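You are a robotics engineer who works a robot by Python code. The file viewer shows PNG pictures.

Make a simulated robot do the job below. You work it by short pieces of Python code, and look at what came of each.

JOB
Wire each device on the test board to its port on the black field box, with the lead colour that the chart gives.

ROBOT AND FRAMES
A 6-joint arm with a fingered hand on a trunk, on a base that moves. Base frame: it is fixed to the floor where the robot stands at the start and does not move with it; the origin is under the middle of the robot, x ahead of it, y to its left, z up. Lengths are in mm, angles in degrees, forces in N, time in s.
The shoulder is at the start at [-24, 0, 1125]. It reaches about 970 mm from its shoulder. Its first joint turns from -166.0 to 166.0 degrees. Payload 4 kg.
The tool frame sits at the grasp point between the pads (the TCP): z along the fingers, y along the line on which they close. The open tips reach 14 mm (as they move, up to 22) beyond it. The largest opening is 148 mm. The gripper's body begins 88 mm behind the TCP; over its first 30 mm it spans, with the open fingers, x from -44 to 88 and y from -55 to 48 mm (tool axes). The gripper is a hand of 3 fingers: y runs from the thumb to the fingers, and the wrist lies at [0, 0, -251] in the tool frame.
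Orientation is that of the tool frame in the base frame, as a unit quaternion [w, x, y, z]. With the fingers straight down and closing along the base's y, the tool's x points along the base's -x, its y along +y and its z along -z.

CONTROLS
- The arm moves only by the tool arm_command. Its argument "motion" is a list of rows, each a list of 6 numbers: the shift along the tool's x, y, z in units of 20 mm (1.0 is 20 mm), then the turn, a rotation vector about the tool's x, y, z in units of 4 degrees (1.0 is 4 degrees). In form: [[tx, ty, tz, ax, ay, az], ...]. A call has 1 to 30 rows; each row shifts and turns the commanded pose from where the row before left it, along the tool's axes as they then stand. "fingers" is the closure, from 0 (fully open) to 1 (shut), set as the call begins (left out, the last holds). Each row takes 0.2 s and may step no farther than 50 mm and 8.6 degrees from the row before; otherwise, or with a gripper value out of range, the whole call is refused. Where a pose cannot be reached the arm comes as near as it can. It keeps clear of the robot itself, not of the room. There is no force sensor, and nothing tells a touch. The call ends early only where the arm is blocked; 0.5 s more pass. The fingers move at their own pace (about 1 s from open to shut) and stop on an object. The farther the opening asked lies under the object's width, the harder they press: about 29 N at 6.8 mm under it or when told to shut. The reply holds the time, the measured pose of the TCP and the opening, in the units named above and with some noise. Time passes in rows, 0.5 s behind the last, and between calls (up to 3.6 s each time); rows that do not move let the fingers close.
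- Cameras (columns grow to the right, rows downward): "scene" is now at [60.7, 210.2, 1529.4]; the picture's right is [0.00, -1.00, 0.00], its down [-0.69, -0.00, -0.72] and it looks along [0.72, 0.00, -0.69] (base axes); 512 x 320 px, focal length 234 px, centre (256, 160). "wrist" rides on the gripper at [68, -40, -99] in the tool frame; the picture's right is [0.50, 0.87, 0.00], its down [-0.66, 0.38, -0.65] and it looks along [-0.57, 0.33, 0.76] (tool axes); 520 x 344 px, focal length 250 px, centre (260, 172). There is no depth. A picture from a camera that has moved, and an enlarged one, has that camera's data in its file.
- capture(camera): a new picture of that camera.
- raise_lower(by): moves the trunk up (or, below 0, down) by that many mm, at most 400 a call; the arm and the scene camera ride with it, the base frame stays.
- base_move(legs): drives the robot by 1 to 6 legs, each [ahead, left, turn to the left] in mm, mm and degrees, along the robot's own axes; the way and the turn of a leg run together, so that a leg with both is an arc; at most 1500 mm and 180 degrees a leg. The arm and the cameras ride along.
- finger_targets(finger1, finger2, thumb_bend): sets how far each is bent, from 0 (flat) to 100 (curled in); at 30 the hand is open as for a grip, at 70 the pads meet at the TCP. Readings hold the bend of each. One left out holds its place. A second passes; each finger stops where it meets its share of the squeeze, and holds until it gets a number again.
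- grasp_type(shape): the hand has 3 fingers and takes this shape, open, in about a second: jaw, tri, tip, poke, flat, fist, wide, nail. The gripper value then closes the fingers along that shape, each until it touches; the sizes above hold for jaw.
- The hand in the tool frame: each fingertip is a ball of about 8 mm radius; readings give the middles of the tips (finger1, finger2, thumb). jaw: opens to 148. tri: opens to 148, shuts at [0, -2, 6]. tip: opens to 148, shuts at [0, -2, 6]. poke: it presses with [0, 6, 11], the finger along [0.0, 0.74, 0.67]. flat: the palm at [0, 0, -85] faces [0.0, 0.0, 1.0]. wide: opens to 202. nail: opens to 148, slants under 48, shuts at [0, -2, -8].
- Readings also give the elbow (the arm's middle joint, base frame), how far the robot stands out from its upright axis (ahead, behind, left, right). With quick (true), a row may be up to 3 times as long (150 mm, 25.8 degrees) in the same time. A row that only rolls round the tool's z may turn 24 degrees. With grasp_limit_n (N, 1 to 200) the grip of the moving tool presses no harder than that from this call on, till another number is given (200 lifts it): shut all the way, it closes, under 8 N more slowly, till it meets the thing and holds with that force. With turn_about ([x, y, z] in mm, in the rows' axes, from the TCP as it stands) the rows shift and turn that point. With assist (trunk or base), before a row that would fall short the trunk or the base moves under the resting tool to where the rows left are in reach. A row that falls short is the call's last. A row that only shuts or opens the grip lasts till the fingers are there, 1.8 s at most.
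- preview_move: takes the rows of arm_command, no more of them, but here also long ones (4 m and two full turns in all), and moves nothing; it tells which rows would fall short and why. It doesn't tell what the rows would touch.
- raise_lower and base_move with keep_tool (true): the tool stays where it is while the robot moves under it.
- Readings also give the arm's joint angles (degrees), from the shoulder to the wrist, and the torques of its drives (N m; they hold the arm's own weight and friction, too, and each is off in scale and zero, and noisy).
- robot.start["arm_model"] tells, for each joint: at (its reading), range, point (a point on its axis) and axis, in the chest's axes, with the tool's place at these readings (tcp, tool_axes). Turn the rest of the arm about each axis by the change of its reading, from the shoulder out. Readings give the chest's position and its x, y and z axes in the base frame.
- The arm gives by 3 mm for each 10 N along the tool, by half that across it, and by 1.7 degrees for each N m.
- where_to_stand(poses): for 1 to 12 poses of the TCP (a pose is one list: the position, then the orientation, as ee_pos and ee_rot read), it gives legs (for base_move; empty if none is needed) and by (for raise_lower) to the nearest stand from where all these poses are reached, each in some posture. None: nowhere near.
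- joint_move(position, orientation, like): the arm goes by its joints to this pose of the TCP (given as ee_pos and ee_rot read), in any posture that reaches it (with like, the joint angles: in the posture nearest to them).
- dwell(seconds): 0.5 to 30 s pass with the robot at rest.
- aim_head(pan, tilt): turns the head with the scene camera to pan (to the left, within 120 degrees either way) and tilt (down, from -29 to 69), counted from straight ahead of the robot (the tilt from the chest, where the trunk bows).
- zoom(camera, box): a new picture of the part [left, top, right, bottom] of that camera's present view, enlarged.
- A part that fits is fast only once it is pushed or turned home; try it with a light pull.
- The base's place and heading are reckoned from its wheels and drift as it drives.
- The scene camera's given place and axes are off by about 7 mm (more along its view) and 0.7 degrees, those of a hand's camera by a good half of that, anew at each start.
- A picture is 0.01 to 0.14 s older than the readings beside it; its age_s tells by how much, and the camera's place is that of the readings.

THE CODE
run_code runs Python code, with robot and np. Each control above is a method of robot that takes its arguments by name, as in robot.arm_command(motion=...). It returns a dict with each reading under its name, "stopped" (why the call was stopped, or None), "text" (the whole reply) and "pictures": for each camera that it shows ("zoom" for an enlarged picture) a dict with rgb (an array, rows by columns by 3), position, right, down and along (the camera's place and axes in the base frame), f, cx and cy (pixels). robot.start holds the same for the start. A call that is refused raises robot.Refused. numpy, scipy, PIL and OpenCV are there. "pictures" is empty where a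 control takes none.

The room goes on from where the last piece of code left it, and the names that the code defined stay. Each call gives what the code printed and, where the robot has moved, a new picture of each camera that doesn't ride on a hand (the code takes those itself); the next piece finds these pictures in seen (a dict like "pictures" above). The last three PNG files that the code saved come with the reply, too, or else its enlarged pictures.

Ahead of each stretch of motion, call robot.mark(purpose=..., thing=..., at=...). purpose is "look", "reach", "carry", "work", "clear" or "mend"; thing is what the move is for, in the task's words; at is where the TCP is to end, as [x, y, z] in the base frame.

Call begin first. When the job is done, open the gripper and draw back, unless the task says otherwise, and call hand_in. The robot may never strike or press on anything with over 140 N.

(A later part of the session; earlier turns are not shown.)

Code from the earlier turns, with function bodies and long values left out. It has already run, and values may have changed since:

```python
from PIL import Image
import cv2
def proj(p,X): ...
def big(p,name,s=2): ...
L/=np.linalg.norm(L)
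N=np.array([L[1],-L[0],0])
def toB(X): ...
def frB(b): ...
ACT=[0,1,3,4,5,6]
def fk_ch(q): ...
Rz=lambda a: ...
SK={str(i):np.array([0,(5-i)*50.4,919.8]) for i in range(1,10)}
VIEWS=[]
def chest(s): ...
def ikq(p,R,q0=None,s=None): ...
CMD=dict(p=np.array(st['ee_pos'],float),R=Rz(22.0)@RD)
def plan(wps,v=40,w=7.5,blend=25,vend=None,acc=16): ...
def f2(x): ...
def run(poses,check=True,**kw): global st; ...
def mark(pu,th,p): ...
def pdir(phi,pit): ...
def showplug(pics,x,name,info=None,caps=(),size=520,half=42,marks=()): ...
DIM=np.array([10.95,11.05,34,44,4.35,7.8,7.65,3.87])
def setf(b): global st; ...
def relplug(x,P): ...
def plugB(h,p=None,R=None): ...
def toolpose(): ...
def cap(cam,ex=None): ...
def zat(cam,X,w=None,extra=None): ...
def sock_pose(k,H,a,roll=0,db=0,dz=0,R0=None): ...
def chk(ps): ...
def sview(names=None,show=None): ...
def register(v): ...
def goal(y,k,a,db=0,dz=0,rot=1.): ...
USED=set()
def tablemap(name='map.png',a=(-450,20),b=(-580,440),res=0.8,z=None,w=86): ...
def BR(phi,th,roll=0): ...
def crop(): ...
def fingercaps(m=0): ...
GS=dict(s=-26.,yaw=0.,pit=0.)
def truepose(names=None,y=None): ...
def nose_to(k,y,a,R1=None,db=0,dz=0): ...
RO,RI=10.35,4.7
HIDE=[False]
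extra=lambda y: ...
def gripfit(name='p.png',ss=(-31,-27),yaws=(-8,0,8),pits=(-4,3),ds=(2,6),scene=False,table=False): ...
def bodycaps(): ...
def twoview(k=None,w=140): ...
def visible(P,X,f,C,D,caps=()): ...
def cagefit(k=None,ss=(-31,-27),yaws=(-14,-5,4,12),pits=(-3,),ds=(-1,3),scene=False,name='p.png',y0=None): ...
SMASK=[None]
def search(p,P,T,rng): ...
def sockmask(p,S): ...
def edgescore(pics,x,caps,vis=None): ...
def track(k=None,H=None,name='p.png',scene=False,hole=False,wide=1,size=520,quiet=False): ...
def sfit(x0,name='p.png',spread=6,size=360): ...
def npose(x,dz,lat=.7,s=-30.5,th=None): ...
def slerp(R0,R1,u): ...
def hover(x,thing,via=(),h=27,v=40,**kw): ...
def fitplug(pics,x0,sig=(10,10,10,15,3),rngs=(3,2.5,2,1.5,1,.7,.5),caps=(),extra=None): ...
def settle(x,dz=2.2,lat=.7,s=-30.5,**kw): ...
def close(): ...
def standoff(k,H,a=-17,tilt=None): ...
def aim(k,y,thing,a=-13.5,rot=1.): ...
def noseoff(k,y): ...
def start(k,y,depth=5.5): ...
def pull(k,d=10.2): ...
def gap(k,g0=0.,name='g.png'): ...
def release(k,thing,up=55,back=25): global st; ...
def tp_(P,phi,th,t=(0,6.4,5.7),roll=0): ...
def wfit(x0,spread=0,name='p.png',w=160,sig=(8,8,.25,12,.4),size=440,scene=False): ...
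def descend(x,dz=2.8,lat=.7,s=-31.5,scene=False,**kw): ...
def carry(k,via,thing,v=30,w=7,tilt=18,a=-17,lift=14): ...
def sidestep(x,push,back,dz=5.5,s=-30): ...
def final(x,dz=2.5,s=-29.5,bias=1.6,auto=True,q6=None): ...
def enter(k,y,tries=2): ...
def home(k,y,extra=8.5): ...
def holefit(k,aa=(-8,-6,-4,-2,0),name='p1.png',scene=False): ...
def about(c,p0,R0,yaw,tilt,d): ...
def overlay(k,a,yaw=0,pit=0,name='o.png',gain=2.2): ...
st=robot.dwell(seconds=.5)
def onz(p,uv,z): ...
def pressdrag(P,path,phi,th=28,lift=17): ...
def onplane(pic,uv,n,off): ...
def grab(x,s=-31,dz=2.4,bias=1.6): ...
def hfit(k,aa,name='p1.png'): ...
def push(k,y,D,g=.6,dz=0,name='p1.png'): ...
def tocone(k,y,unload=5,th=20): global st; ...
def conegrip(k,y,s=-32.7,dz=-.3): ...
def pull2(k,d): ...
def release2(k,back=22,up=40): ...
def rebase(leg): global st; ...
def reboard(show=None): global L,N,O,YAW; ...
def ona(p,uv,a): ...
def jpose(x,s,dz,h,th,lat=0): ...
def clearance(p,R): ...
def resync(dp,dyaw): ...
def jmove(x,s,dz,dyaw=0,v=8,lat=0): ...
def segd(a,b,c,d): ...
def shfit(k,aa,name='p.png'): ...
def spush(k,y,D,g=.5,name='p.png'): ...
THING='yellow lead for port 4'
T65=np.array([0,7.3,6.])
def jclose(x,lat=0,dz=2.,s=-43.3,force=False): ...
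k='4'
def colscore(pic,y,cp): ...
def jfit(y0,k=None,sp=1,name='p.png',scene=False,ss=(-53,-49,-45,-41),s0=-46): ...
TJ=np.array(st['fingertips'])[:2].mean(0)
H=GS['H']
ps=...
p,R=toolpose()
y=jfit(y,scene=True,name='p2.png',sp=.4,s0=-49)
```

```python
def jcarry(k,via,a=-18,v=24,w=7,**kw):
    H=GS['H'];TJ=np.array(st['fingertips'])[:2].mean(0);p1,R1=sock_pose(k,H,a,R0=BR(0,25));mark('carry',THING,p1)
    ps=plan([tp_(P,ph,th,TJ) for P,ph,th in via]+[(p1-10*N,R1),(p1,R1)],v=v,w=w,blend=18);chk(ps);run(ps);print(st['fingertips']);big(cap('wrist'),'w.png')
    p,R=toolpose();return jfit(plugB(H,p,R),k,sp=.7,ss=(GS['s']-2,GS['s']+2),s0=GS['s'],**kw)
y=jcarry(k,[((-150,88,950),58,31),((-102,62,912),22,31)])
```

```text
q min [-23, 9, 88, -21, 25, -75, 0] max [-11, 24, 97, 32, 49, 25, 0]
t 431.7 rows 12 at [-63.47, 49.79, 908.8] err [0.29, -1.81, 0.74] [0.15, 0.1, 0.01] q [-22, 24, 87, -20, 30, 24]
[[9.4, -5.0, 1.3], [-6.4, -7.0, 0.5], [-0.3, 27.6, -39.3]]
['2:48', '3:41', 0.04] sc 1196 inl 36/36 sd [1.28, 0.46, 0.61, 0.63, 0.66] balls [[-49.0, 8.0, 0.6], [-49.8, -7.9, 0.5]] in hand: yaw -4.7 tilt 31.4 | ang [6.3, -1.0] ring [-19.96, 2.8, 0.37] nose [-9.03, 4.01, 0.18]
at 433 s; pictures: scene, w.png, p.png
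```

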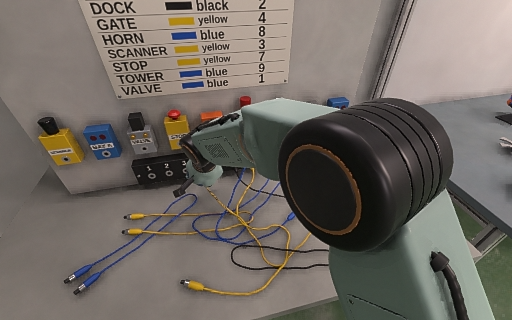

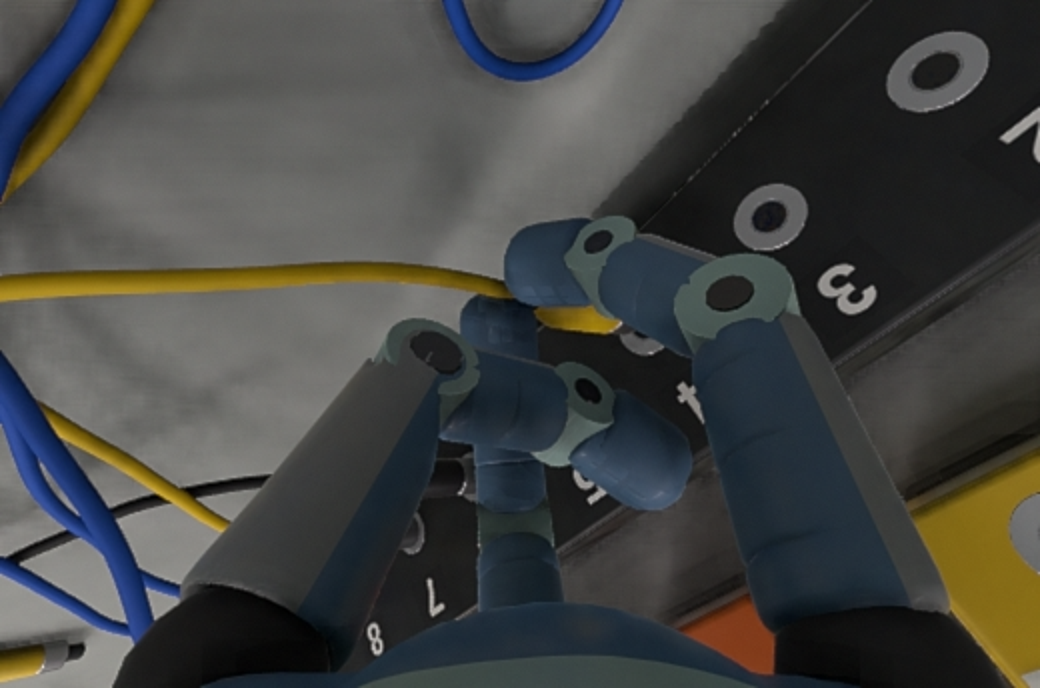

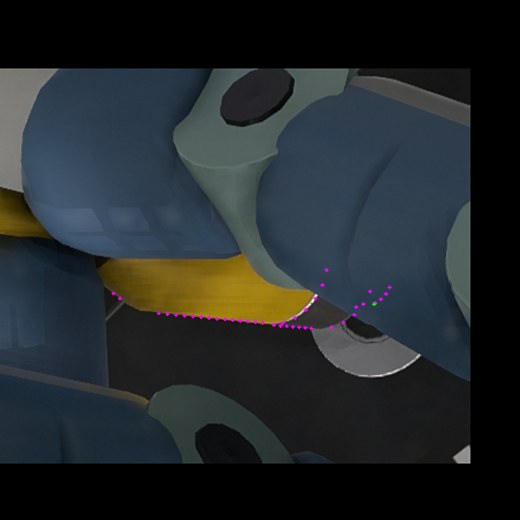

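```python
def jaim(k,y,a=-14.2,**kw):
    mark('work',THING,goal(y,k,0)[0]);H=GS['H'];run(plan([goal(y,k,a)],v=6,w=2.8));p,R=toolpose();return jfit(plugB(H,p,R),k,sp=.4,ss=(GS['s']-1.5,GS['s']+1.5),s0=GS['s'],**kw)
y=jaim(k,y)
```

```text
t 433.9 rows 3 at [-57.76, 52.46, 906.8] err [0.67, -1.55, -0.12] [-0.08, -0.17, -0.08] q [-24, 25, 86, -29, 32, 39]
['2:39', '3:50', 0.03] sc 1260 inl 38/38 sd [1.23, 0.59, 0.58, 0.62, 0.65] balls [[-48.9, 7.9, 0.5], [-49.9, -8.0, 0.4]] in hand: yaw -4.3 tilt 31.6 | ang [0.3, 0.0] ring [-13.34, 0.88, 0.09] nose [-2.34, 0.93, 0.1]
at 434 s; pictures: scene, p.png
```

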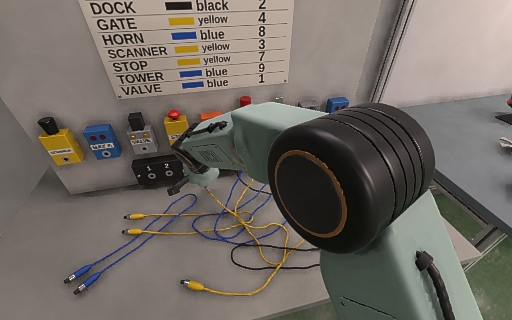

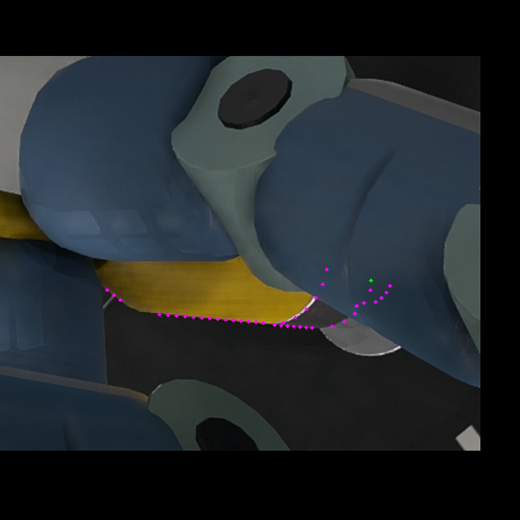

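```python
def force():
    """force on the fingertips (board axes) from the change of the joint torques"""
    q=np.array(st['joint angles']);cp,cR=chest(st);J=[]
    for i in ACT:
        d=np.zeros(7);d[i]=.05;J.append(cR@(fk_ch(q+d)[0]-fk_ch(q-d)[0])/np.radians(.1)/1000)
    w=1/np.array([.6,.8,.5,.12,.12,.1]);t=(np.array(st['joint torques'])-GS['tq'])[ACT];return (np.linalg.lstsq(np.array(J)*w[:,None],t*w,rcond=None)[0]@Rz(YAW)).round(1)
def jhole(k,aa,name='p.png'):
    p,R,ex,ks=truepose();tp=p+np.array(st['fingertips'])@R.T;cp=fingercaps(-1.5)+bodycaps();P=tp[:2].mean(0);pics=[zat('wrist',frB(SK[k])-22*N,120,ex)]
    def extra(y): f=pdir(*y[3:5])@Rz(YAW);q=relplug(y,P);return np.r_[(y[:3]-f*y[0]/f[0]-SK[k])[1:]/.5,y[3]/6,y[4]/6,q[1]/1.2,(q[2]-.5)/2.5,(q[0]-GS['s']-1)/3]
    SMASK[0]=k;HIDE[0]=True
    try:
        C=[]
        for a in aa:
            for yw,pt in ((0,0),(3,-3),(-3,3)):
                y,inf=fitplug(pics,np.r_[SK[k]+[a,0,0],yw,pt],sig=(6,6,6,10,10),caps=cp,rngs=(1.5,1,.6),extra=extra);C.append((edgescore(pics,y,cp)[0]-4*(extra(y)**2).sum()+colscore(pics[0],y,cp),y))
        C.sort(key=lambda c:-c[0]);y=C[0][1];showplug(pics,y,name,caps=cp,size=480,half=34,marks=[frB(SK[k])])
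    finally: SMASK[0]=None;HIDE[0]=False
    f=pdir(*y[3:5])@R;GS.update(p=p,R=R,y=y,H=((frB(y[:3])-p)@R,f),s=relplug(y,P)[0])
    print(ks,round(C[0][0]),'ring',f2(y[:3]-SK[k]),'ang',y[3:].round(1),'balls',relplug(y,tp[:2]).round(1).tolist(),'tips',st['fingertips'][:2],'F',force());return y
def jstart(k,y,depth=5.5):
    GS['tq']=np.array(st['joint torques']);o=noseoff(k,y);c=-o[1]*L-[0,0,o[2]];D=depth-o[0];p0=CMD['p'];R0=CMD['R']
    run([(p0+c+N*d,R0) for d in (max(.5,-o[0]-1.8),(D-o[0])/2,D)]);return jhole(k,(-11,-9,-7))
def jpush(k,y,D,g=.5,name='p.png'):
    t=toB(frB(y[:3])-44*pdir(*y[3:5]))-SK[k];c=(-t[1]*L-[0,0,t[2]])*g;p0=CMD['p'];R0=CMD['R'];n=max(1,int(np.ceil(abs(D)/3.3)))
    run([(p0+N*D*u+c*min(1,2*u),R0) for u in np.arange(1,n+1)/n]);return jhole(k,np.arange(max(y[0],-9),.9,2.) if y[0]<-1 else (-1,0),name)
y=jstart(k,y)
```

```text
t 435.0 rows 3 at [-51.34, 51.28, 908.2] err [-0.76, -1.59, 0.99] [-0.03, -0.04, 0.01] q [-24, 26, 84, -28, 32, 37]
['3:38', 0.0] 1251 ring [-8.64, 0.16, -0.12] ang [1.5 0.1] balls [[-47.7, 8.6, -0.2], [-49.4, -7.8, 1.1]] tips [[9.5, -7.0, 1.3], [-6.9, -8.7, -0.8]] F [ 3.3  0.3 -0.2]
at 437 s; pictures: scene, p.png
```

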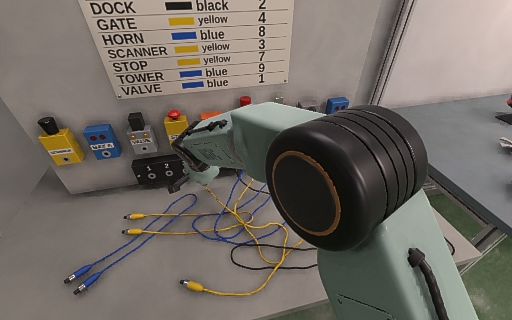

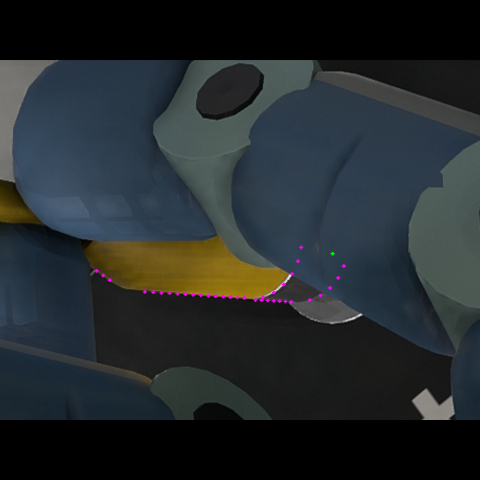

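```python
y=jpush(k,y,11)
```

```text
t 437.8 rows 4 at [-41.88, 53.63, 907.3] err [-2.31, -0.18, 0.81] [-0.2, -0.0, -0.11] q [-23, 27, 82, -27, 33, 36]
['3:52', 0.01] 1017 ring [-5.01, 0.22, -0.37] ang [1.5 1. ] balls [[-48.0, 7.2, 0.5], [-48.3, -8.0, 1.6]] tips [[7.6, -12.2, -1.7], [-7.6, -12.8, -2.9]] F [7.  0.3 1.4]
at 438 s; pictures: scene, p.png
```

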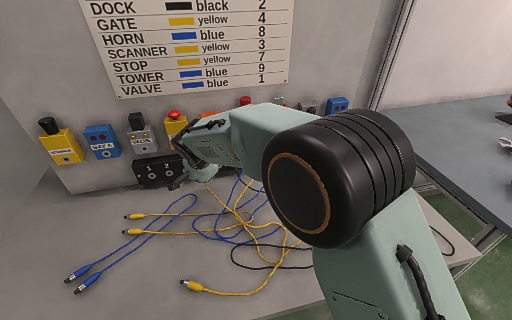

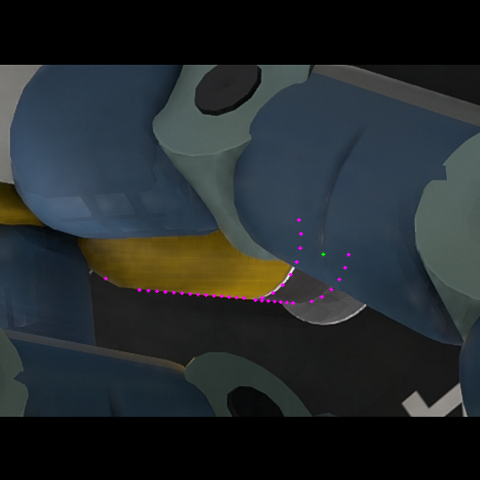

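```python
y=jpush(k,y,12.5,g=.3)
```

```text
t 439.4 rows 4 at [-32.36, 54.55, 908.8] err [-5.41, 0.74, 2.14] [-0.1, 0.29, -0.14] q [-23, 29, 78, -25, 35, 34]
['3:48', 0.0] 739 ring [-0.78, 0.18, -0.14] ang [-0.9 -0.3] balls [[-45.5, 8.4, 0.6], [-46.9, -7.9, 1.1]] tips [[9.1, -14.0, -2.9], [-7.0, -16.4, -4.5]] F [13.2 -0.7 -0.1]
at 440 s; pictures: scene, p.png
```

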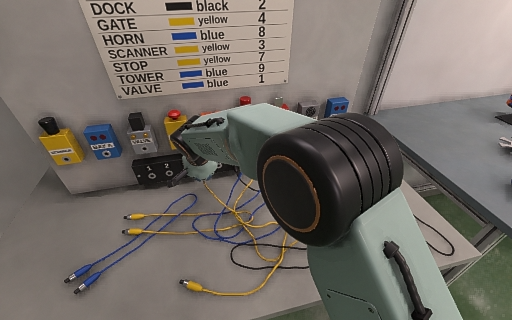

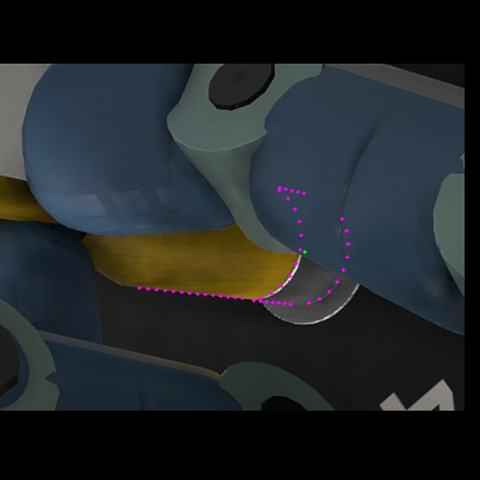

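```python
def jpull(k,d):
    p0=CMD['p'];R0=CMD['R'];run([(p0-N*d*u,R0) for u in (.2,.5,.8,1)]);GS['s']-=2;return jhole(k,(-2,0),'p2.png')
y=jpush(k,y,3,g=.2)
if y[0]>-1: y=jpull(k,22)
```

```text
t 441.0 rows 1 at [-29.09, 54.1, 910.3] err [-5.33, 0.67, 2.92] [-0.06, 0.34, -0.04] q [-23, 29, 78, -25, 35, 33]
['3:52', 0.0] 1015 ring [0.23, 0.41, -0.03] ang [-0.3 -0.3] balls [[-43.5, 8.8, 1.1], [-49.5, -8.0, 1.6]] tips [[9.1, -14.0, -2.9], [-7.1, -20.3, -6.9]] F [14.3 -1.4 -0.3]
t 442.7 rows 4 at [-42.24, 53.56, 907.2] err [3.27, 0.21, 0.09] [-0.03, 0.02, -0.04] q [-23, 27, 82, -27, 33, 36]
['3:51', 0.01] 1098 ring [-0.88, 0.41, 0.02] ang [ 0.5 -0.2] balls [[-45.7, 7.9, 1.2], [-55.2, -6.9, 1.0]] tips [[8.2, -4.8, 0.4], [-5.9, -14.1, -4.7]] F [-5.9 -1.2  0.4]
at 443 s; pictures: scene, p.png, p2.png
```

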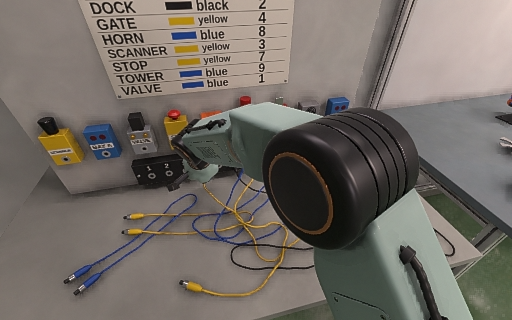

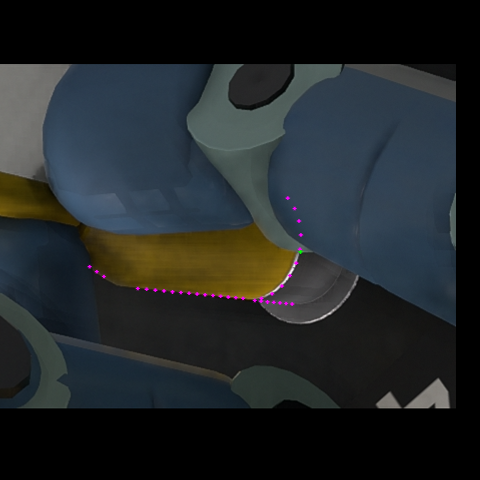

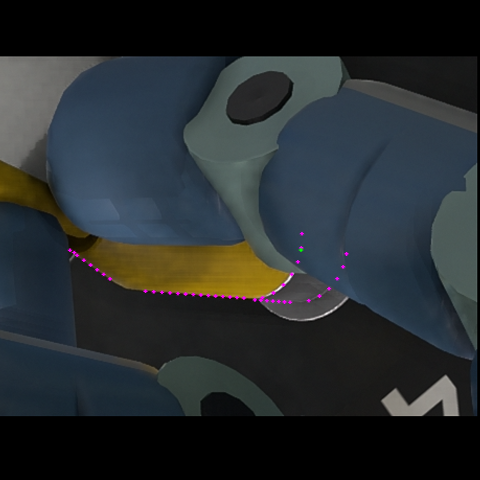

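```python
setf([64,64,None]);pg,Rg=tp_((-130,25,1010),0,24,T65);mark('clear',THING,pg)
run(plan([(CMD['p']-4*N+[0,0,18],CMD['R']),(CMD['p']-18*N+[0,0,45],CMD['R']),(pg,Rg)],v=28,w=7,blend=10,acc=10,vend=8));USED.add(k)
tablemap('map.png',a=(-450,40),b=(-480,220),res=0.65,z=855);big(cap('wrist'),'w.png')
```

```text
bend [64.0, 63.0, 100.0] tips [[17.4, 8.7, 5.5], [-17.9, 11.0, 6.2], [0.6, 27.4, -37.6]] 
t 446.5 rows 8 at [-138.74, 24.4, 1014.6] err [0.56, -0.98, 1.84] [-0.21, -0.09, 0.02] q [-25, 10, 89, -19, 50, 34]
at 447 s; pictures: scene, map.png, w.png
```

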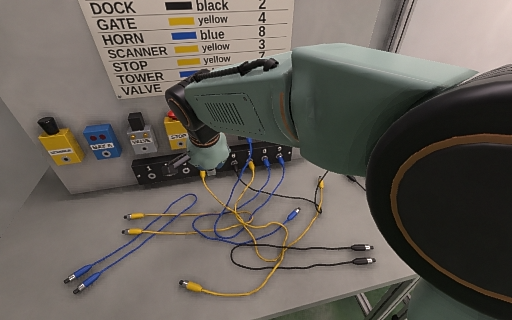

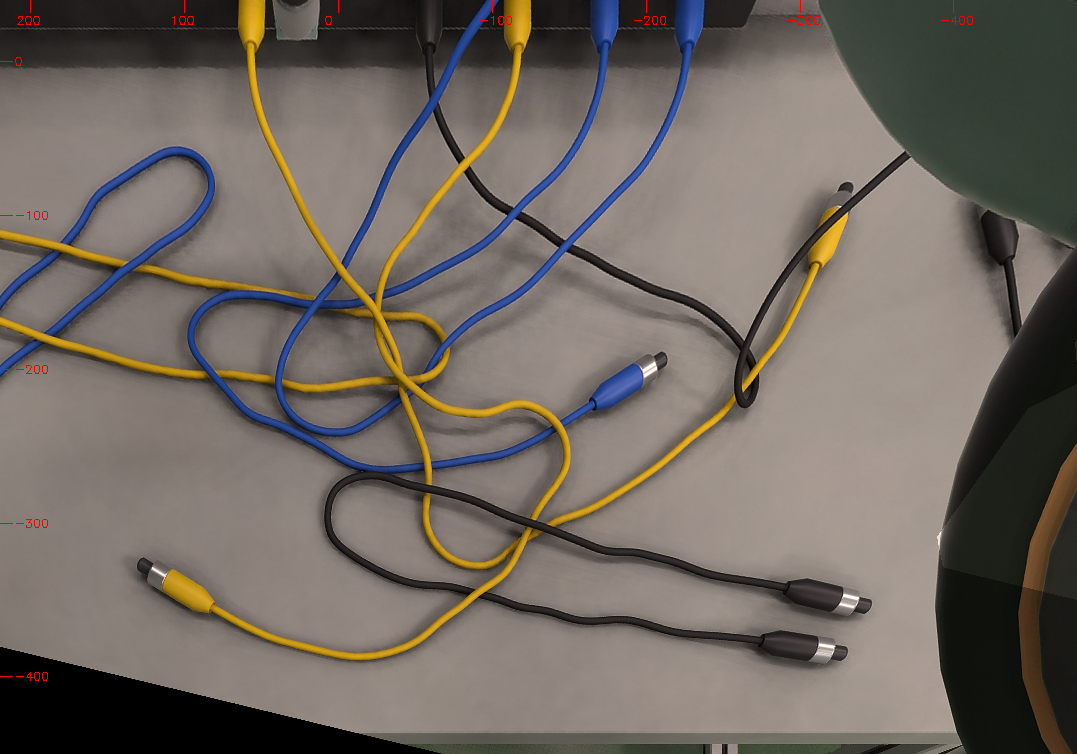

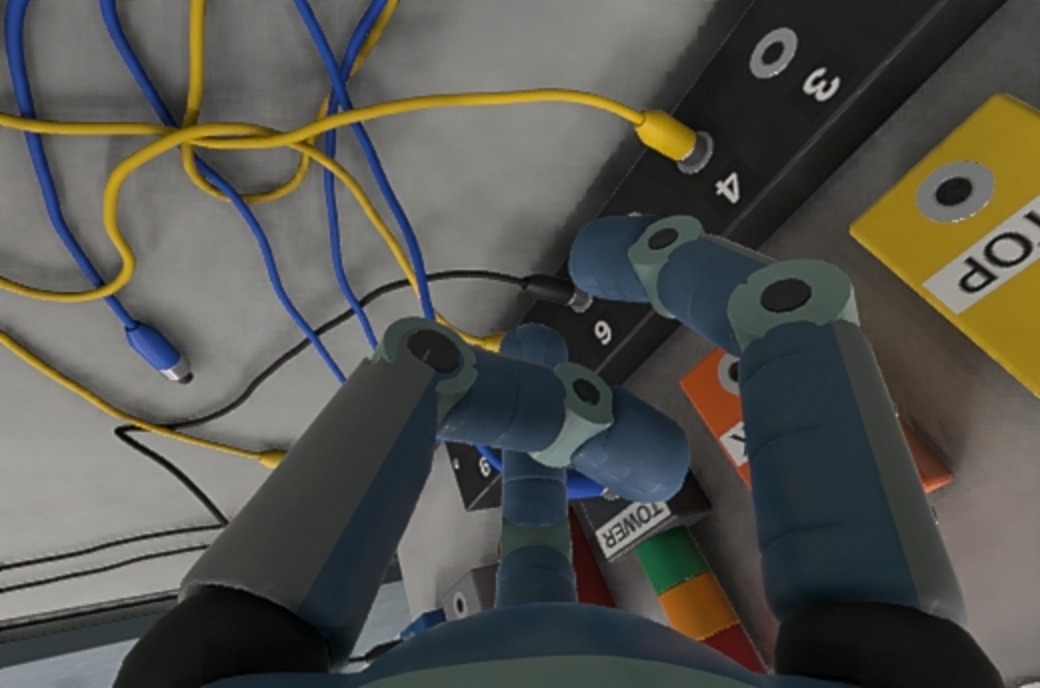

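```python
THING='yellow lead for GATE';x=sfit((-90,-327,-22),'p1.png',spread=4);setf([66,66,None])
pg,Rg=jpose(x,-41.5,2.6,x[3],27);mark('reach',THING,pg)
ps=plan([tp_((-190,-70,1030),-10,25,T65),tp_((-135,-205,990),-20,27,T65),tp_((-120,-225,925),-22,27,T65),tp_((-124,-290,895),-22,27,T65),(pg+[0,0,17],Rg)],v=30,blend=20);chk(ps)
run(ps);x=wfit(x,spread=2);big(cap('wrist'),'w.png')
```

```text
[-94.14, -324.58, 857.3, -21.57, -0.53] sc 2599 98 100
bend [66.0, 66.0, 100.0] tips [[12.7, 8.0, 6.7], [-13.7, 8.4, 5.6], [0.6, 27.4, -37.6]] 
q min [-25, -3, 91, -21, 21, 15, 0] max [13, 14, 108, -5, 49, 39, 0]
t 452.2 rows 16 at [-140.27, -306.22, 880.1] err [1.3, -1.16, 1.65] [-0.02, 0.23, 0.0] q [13, 14, 108, -5, 21, 14]
[-94.16, -323.84, 857.31, -21.48, -0.53] sc 843 inl 29/29 [] balls [[-38.8, 11.5, 20.5], [-39.0, -14.9, 21.7]] hand-cmd [1.3, -1.2, 1.6] tq [-15.76, -7.22, -0.34]
at 452 s; pictures: scene, p1.png, p.png, w.png
```

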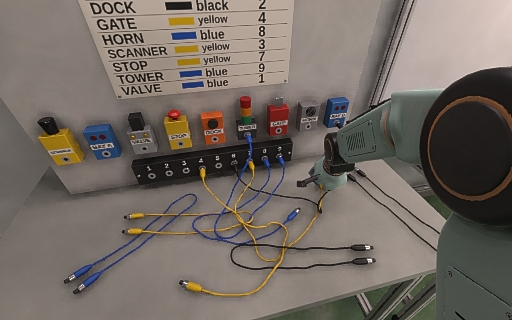

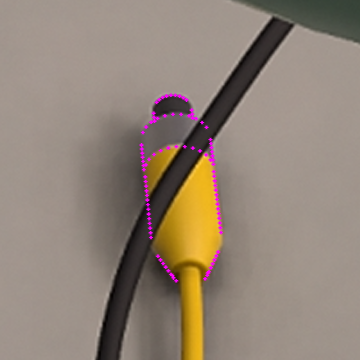

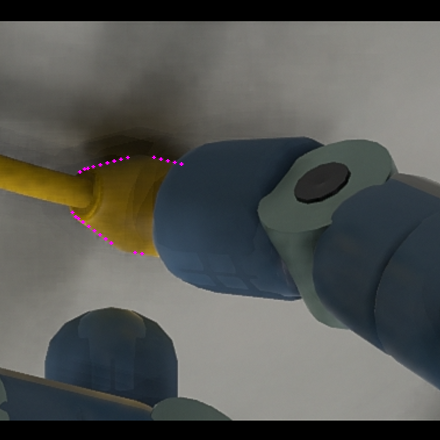

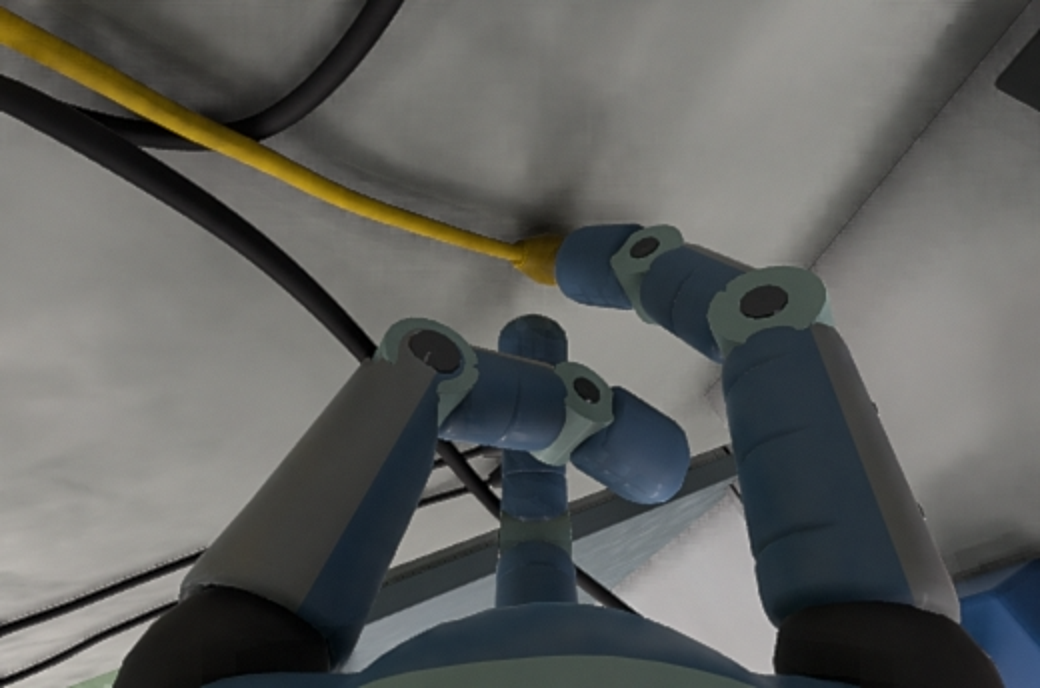

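```python
def balls(x):
    p,R=toolpose();GS['balls']=relplug(x,p+np.array(st['fingertips'])[:2]@R.T);return GS['balls']
def jdown(x,s=-41.5,dz=2.5,lat=0):
    """from the hover fit x: down to the tail, one correction, report"""
    q0=np.array(st['joint torques']);GS['tq']=q0;x=x.copy();x[2]=857.3;x[4]=-.5
    for it in range(2):
        B=balls(x);dyaw=np.degrees(np.arctan2(B[0,0]-B[1,0],B[0,1]-B[1,1])) if it==0 else 0;dyaw=dyaw if abs(dyaw)>3 else 0
        d=(s-B[:,0].mean())*pdir(x[3],0)+(lat-B[:,1].mean())*pdir(x[3]+90,0)+[0,0,dz+(1.2 if it==0 else 0)-B[:,2].mean()]
        if it and np.linalg.norm(d)<.9: break
        Q=Rz(dyaw);c=CMD['p']+CMD['R']@T65;pg,Rg=c+d+Q@(CMD['p']-c),Q@CMD['R'];mark('reach',THING,pg)
        run(plan(([(pg-[0,0,d[2]*.55],Rg)] if d[2]<-6 else [])+[(pg,Rg)],v=8,w=4,blend=3))
    x2=wfit(x);print('by the hover fit',balls(x).round(1).tolist(),'F',force());return x2
x2=jdown(x)
```

```text
t 453.3 rows 3 at [-143.07, -304.34, 861.6] err [0.58, -0.88, 0.73] [-0.07, 0.26, -0.0] q [12, 15, 109, -7, 19, 16]
[-95.02, -323.09, 857.18, -21.76, -0.67] sc 1075 inl 35/36 [] balls [[-41.0, 12.6, 2.1], [-41.1, -13.8, 3.4]] hand-cmd [0.6, -0.9, 0.7] tq [-16.44, -5.98, -0.2]
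by the hover fit [[-42.0, 13.2, 2.1], [-42.2, -13.2, 3.4]] F [-1.   1.7  0.3]
at 454 s; pictures: scene, p.png
```

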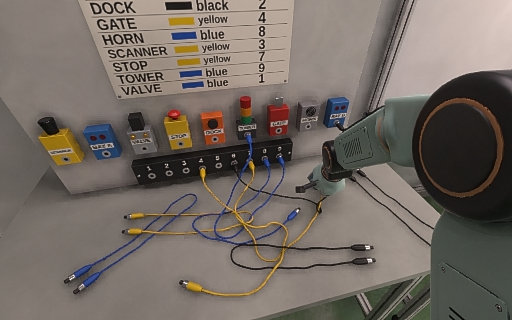

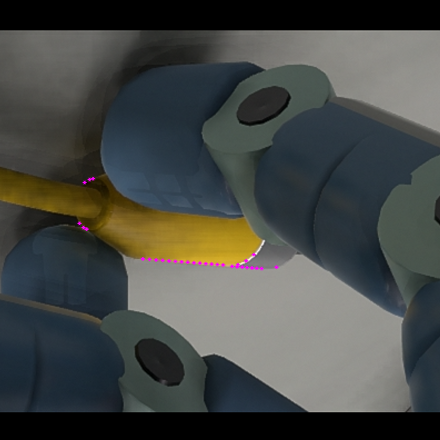

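```python
def jgrip(x,k,d=(0,0,20)):
    setf([100,100,None]);print('F',force());y=jfit(np.r_[x[:4],-2],sp=.7,name='p1.png',s0=-44)
    mark('carry',THING,frB(SK[k]+[-62,0,0]));run(plan([(CMD['p']+d[0]*N+d[1]*L+[0,0,d[2]],CMD['R'])],v=9));print(st['fingertips']);p,R=toolpose();return jfit(plugB(GS['H'],p,R),sp=.8,s0=-46)
k='GATE';y=jgrip(x,k,(0,4,20))
```

```text
bend [72.0, 71.0, 100.0] tips [[7.8, -0.9, 1.8], [-7.6, -0.2, 2.5], [0.2, 28.1, -39.2]] 
F [-0.6  1.  -0.5]
[] sc 1132 inl 33/34 sd [1.16, 1.84, 1.34, 1.7, 1.79] balls [[-44.2, 7.0, 3.3], [-43.2, -8.4, 3.0]] in hand: yaw 0.1 tilt 24.2 | ang [-21.5, 2.7] [-101.1, -319.78, 859.06]
t 455.5 rows 3 at [-143.29, -299.51, 883.5] err [0.16, -0.7, 2.45] [-0.0, 0.07, -0.06] q [12, 13, 108, -6, 21, 16]
[[7.8, -1.6, 0.8], [-7.6, -0.2, 2.5], [0.2, 28.1, -39.2]]
[] sc 800 inl 30/31 sd [1.8, 3.11, 2.34, 2.96, 2.93] balls [[-48.5, 7.0, 3.6], [-46.5, -8.4, 2.8]] in hand: yaw 0.1 tilt 28.8 | ang [-21.5, -1.9] [-98.64, -316.67, 877.29]
at 456 s; pictures: scene, p1.png, p.png
```

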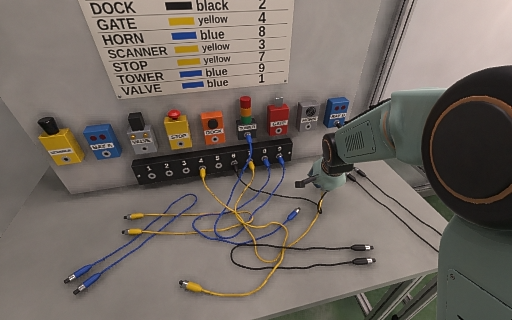

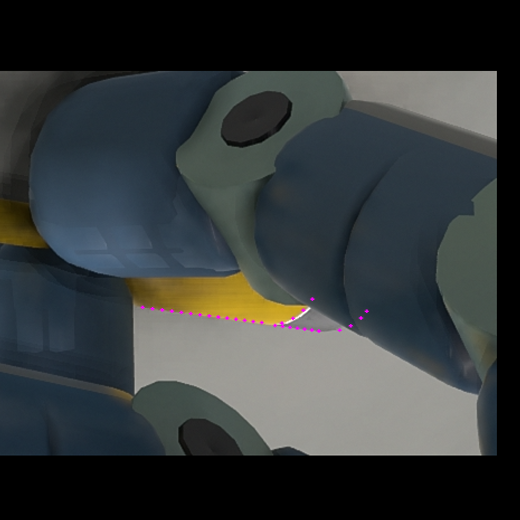

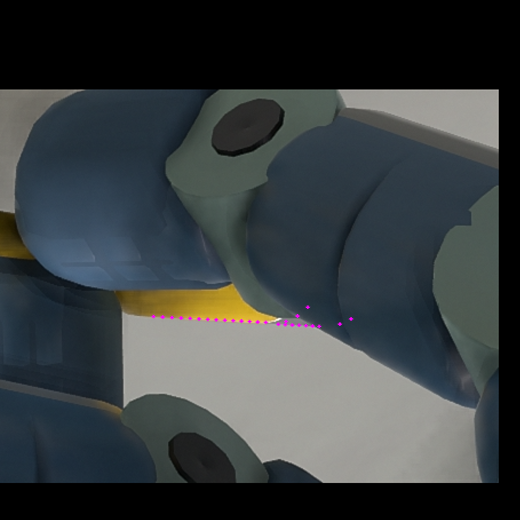

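```python
def rollview(k,rolls):
    H=GS['H'];p,R=toolpose();CAPS=[((c[0]-p)@R,(c[1]-p)@R,c[2]) for c in fingercaps(-1)+bodycaps()];C0=cap('scene')['position'];cp,cR=chest(st)
    for roll in rolls:
        pg,Rg=sock_pose(k,H,-17,roll=roll,R0=BR(0,28));out=[];q,e=ikq(pg,Rg,st['joint angles']);el=cp+cR@np.array(fk_ch(q)[2][3]) if False else None
        for s in (11,0,-11,-25):
            X=frB(SK[k]+[-17+s,0,0]);ee=X+(C0-X)/np.linalg.norm(C0-X)*260;out.append(round(min(segd(X,ee,pg+Rg@c[0],pg+Rg@c[1])-c[2] for c in CAPS)))
        print(roll,out,q[ACT].round().tolist(),round(e,1),'wrist',toB(pg+Rg@[0,0,-251]).round().tolist(),'body',toB(pg+Rg@[0,0,-125]).round().tolist(),'cam',toB(pg+Rg@[76,-45,-110]).round().tolist())
rollview(k,(45,55,62,70))
```

```text
45 [3, -1, -2, -5] [22.0, 21.0, 84.0, 63.0, 63.0, -39.0] 0.0 wrist [-186.0, -359.0, 1167.0] body [-125.0, -281.0, 1089.0] cam [-157.0, -203.0, 1118.0]
55 [8, 4, 2, -3] [24.0, 24.0, 84.0, 71.0, 70.0, -41.0] 0.0 wrist [-186.0, -385.0, 1137.0] body [-125.0, -294.0, 1073.0] cam [-157.0, -222.0, 1116.0]
62 [11, 8, 4, -1] [25.0, 27.0, 84.0, 76.0, 74.0, -42.0] 0.0 wrist [-186.0, -399.0, 1113.0] body [-125.0, -301.0, 1061.0] cam [-157.0, -235.0, 1112.0]
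70 [15, 11, 6, 0] [26.0, 30.0, 84.0, 82.0, 79.0, -42.0] 0.0 wrist [-186.0, -412.0, 1084.0] body [-125.0, -308.0, 1047.0] cam [-157.0, -249.0, 1106.0]
at 456 s; pictures: none, as the robot has not moved
```

```python
def rcarry(k,via,roll,a=-25,v=24,w=7):
    H=GS['H'];TJ=np.array(st['fingertips'])[:2].mean(0);p1,R1=sock_pose(k,H,a,roll=roll,R0=BR(0,28));mark('carry',THING,p1)
    ps=plan([tp_(P,ph,th,TJ,ro) for P,ph,th,ro in via]+[(p1-12*N+[0,0,4],R1),(p1,R1)],v=v,w=w,blend=18);chk(ps);run(ps);print(st['fingertips']);big(cap('wrist'),'w.png')
    p,R=toolpose();return jfit(plugB(H,p,R),k,sp=1,ss=(GS['s']-2.5,GS['s']+2.5),s0=GS['s'],scene=True)
y=rcarry(k,[((-138,-245,915),-25,28,0),((-115,-215,1000),-28,32,10),((-82,-225,1058),-25,36,35)],60);tablemap('map.png',a=(-450,40),b=(-480,220),res=0.65,z=855)
```

```text
q min [3, 2, 86, -19, 22, -43, 0] max [26, 25, 108, 75, 73, 37, 0]
t 459.6 rows 18 at [-73.42, -205.68, 1009.8] err [-0.07, -1.23, 0.95] [0.33, 0.15, -0.03] q [26, 25, 86, 75, 73, -43]
[[7.6, -2.0, 1.3], [-7.6, -0.2, 2.5], [0.2, 28.1, -39.2]]
[] sc 2449 inl 89/90 sd [0.12, 0.05, 0.09, 0.15, 0.23] balls [[-46.5, 0.9, 7.5], [-43.9, -6.5, -5.6]] in hand: yaw -1.8 tilt 31.9 | ang [1.6, -3.3] ring [-27.68, -0.05, -1.86] nose [-16.7, 0.26, -2.5]
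at 460 s; pictures: scene, w.png, p.png, map.png
```

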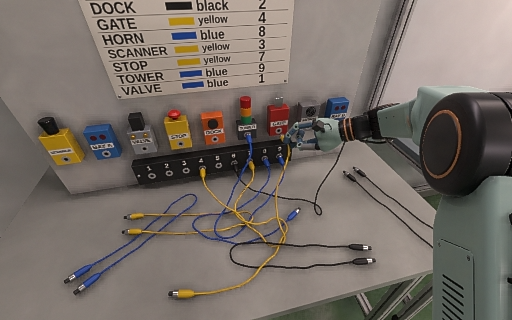

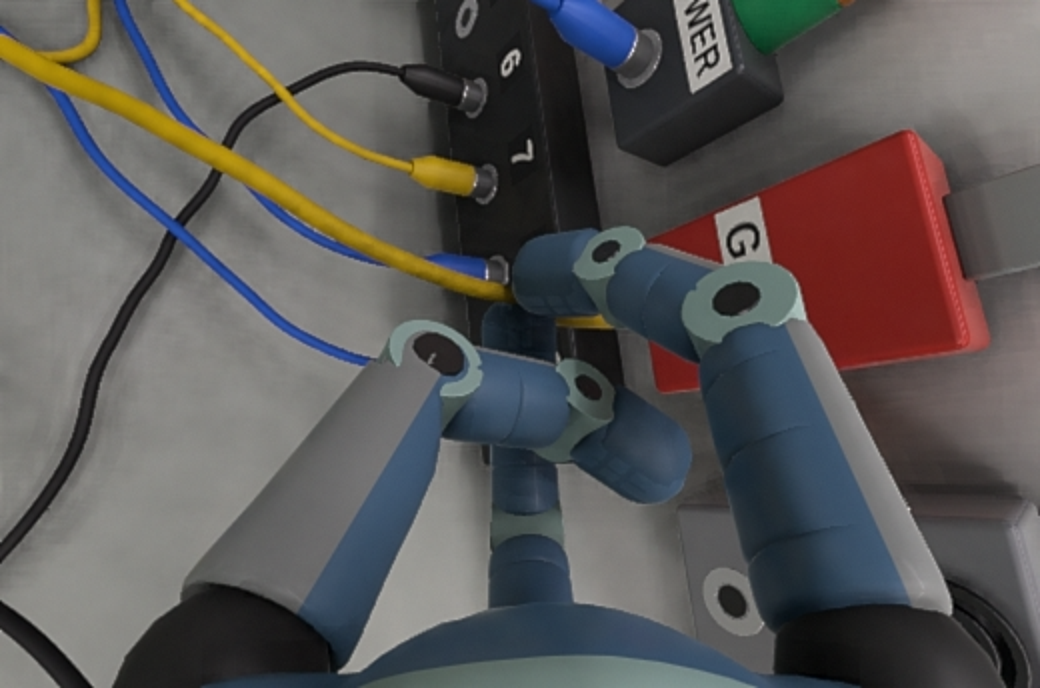

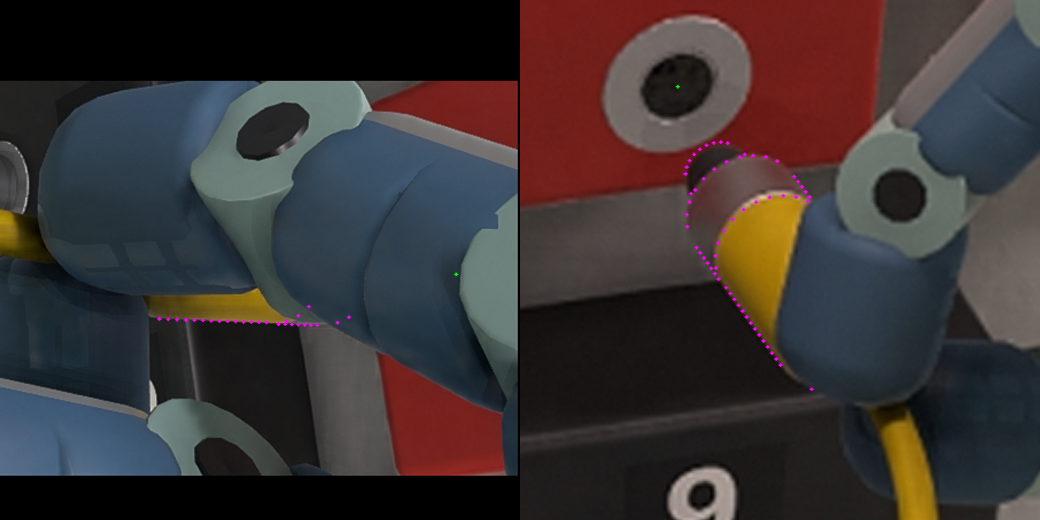

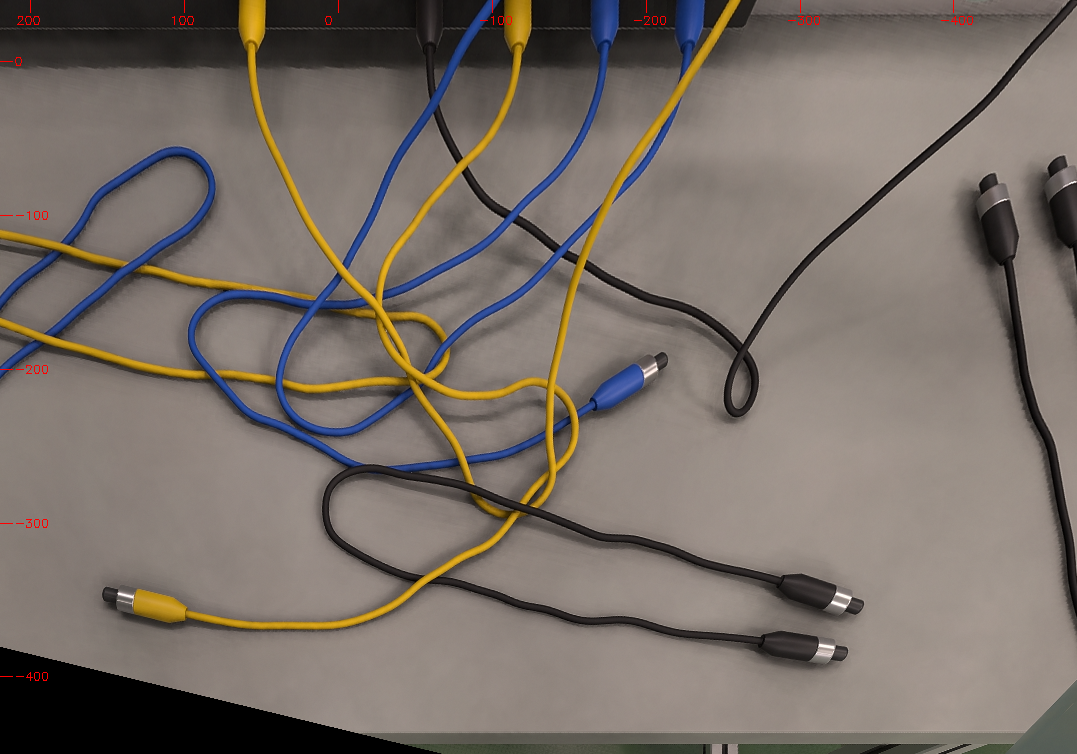

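```python
def senter(k,y):
    for i in range(2):
        y=jaim(k,y,a=-14.5 if i==0 else -13.6,scene=True,name='p1.png');o=noseoff(k,y)
        if np.hypot(o[1],o[2])<1.6 and max(abs(y[3:5]))<3: break
    else: return y,False
    GS['tq']=np.array(st['joint torques']);c=-o[1]*L-[0,0,o[2]];p0=CMD['p'];R0=CMD['R'];D=5.8-o[0]
    run([(p0+c+N*d,R0) for d in (max(.5,-o[0]-1.8),(D-o[0])/2,D)]);y=onaxis(k,shfit(k,(-10,-8,-6),'p2.png'));return y,y[0]>-9.3
def onaxis(k,y):
    """slide the fit along the scene camera's line of sight until the nose is on the socket's axis"""
    e=toB(cap('scene')['position'])-y[:3];e/=np.linalg.norm(e);f=pdir(*y[3:5])@Rz(YAW);o=(y[:3]-f*y[0]/f[0]-SK[k])[1:];y=y.copy();y[:3]-=e*(o@e[1:])/(e[1:]@e[1:]);print('on axis',f2(y[:3]-SK[k]),'F',force());return y
y,ok=senter(k,y);print(ok)
```

```text
t 460.4 rows 3 at [-59.62, -204.86, 1008.1] err [-0.1, -1.26, 0.38] [-0.02, 0.23, -0.16] q [25, 25, 87, 79, 71, -46]
[] sc 2265 inl 78/79 sd [0.13, 0.05, 0.09, 0.15, 0.24] balls [[-47.6, 1.2, 7.0], [-44.9, -6.3, -6.2]] in hand: yaw -1.9 tilt 32.0 | ang [-0.1, -0.3] ring [-13.34, -0.29, -0.26] nose [-2.34, -0.3, -0.31]
t 461.3 rows 3 at [-54.16, -203.6, 1009.7] err [-1.89, -0.65, 1.03] [0.03, 0.1, -0.18] q [24, 26, 85, 78, 71, -45]
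[] 1854 ring [-10.21, 0.86, 1.84] ang [ 0.2 -0.7] balls [[-46.8, 1.1, 6.2], [-43.6, -7.8, -7.6]] tips [[8.2, -3.8, -0.3], [-8.3, -1.2, 0.4], [0.2, 28.1, -39.2]] dtq [-0.4, 0.2, -0.1, -0.6, 0.6, -0.7, -0.1]
on axis [-7.65, -0.07, 0.14] F [ 4.8  0.5 -0.3]
True
at 461 s; pictures: scene, p1.png, p2.png
```

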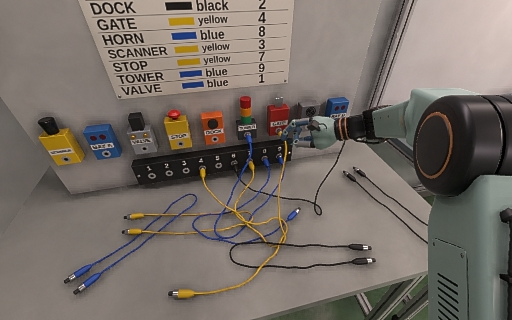

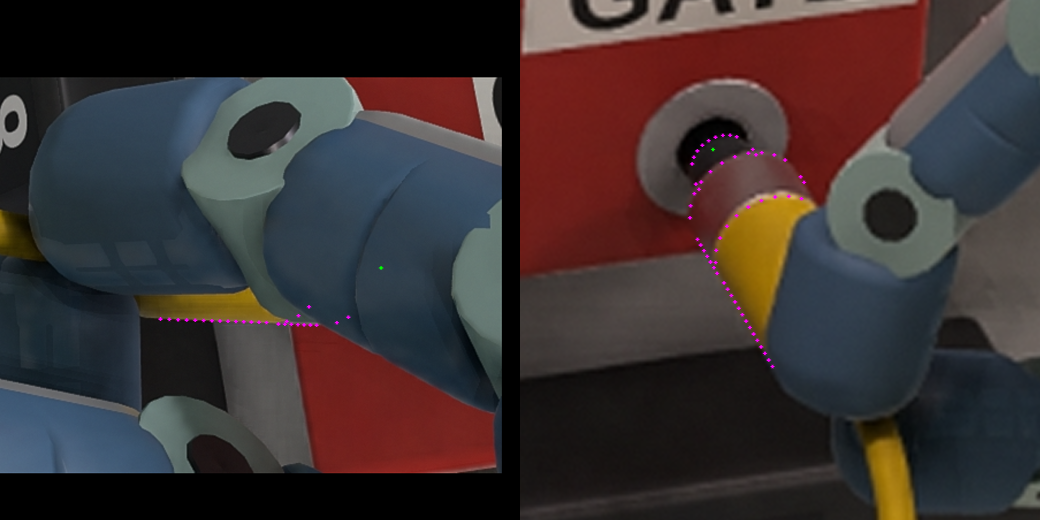

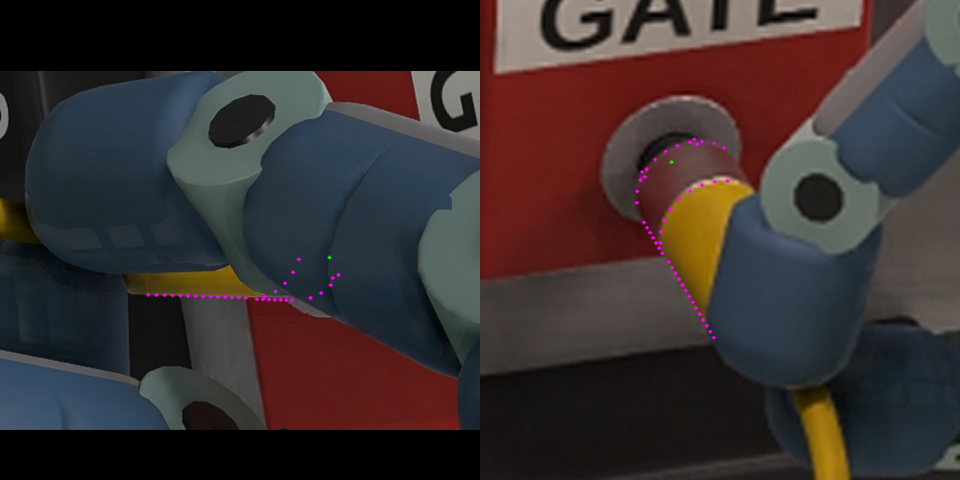

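```python
def rims(ks,name='g.png',w=60):
    ims=[];an=np.radians(np.arange(0,360,10))
    for q in ks:
        X=frB(SK[q]);pic=zat('wrist',X,w);im=np.clip(np.asarray(pic['rgb'])*1.5,0,255).astype(np.uint8).copy()
        for r in (RO,RI):
            for uv in proj(pic,X+r*(np.outer(np.cos(an),L)+np.outer(np.sin(an),[0,0,1]))): cv2.circle(im,(int(uv[0]),int(uv[1])),1,(255,0,255),-1)
        ims.append(im)
    Image.fromarray(np.hstack(ims)).save(name)
rims(['GATE','HORN']);big(cap('wrist'),'w.png');print(RO,RI)
```

```text
10.35 4.7
at 461 s; pictures: g.png, w.png
```

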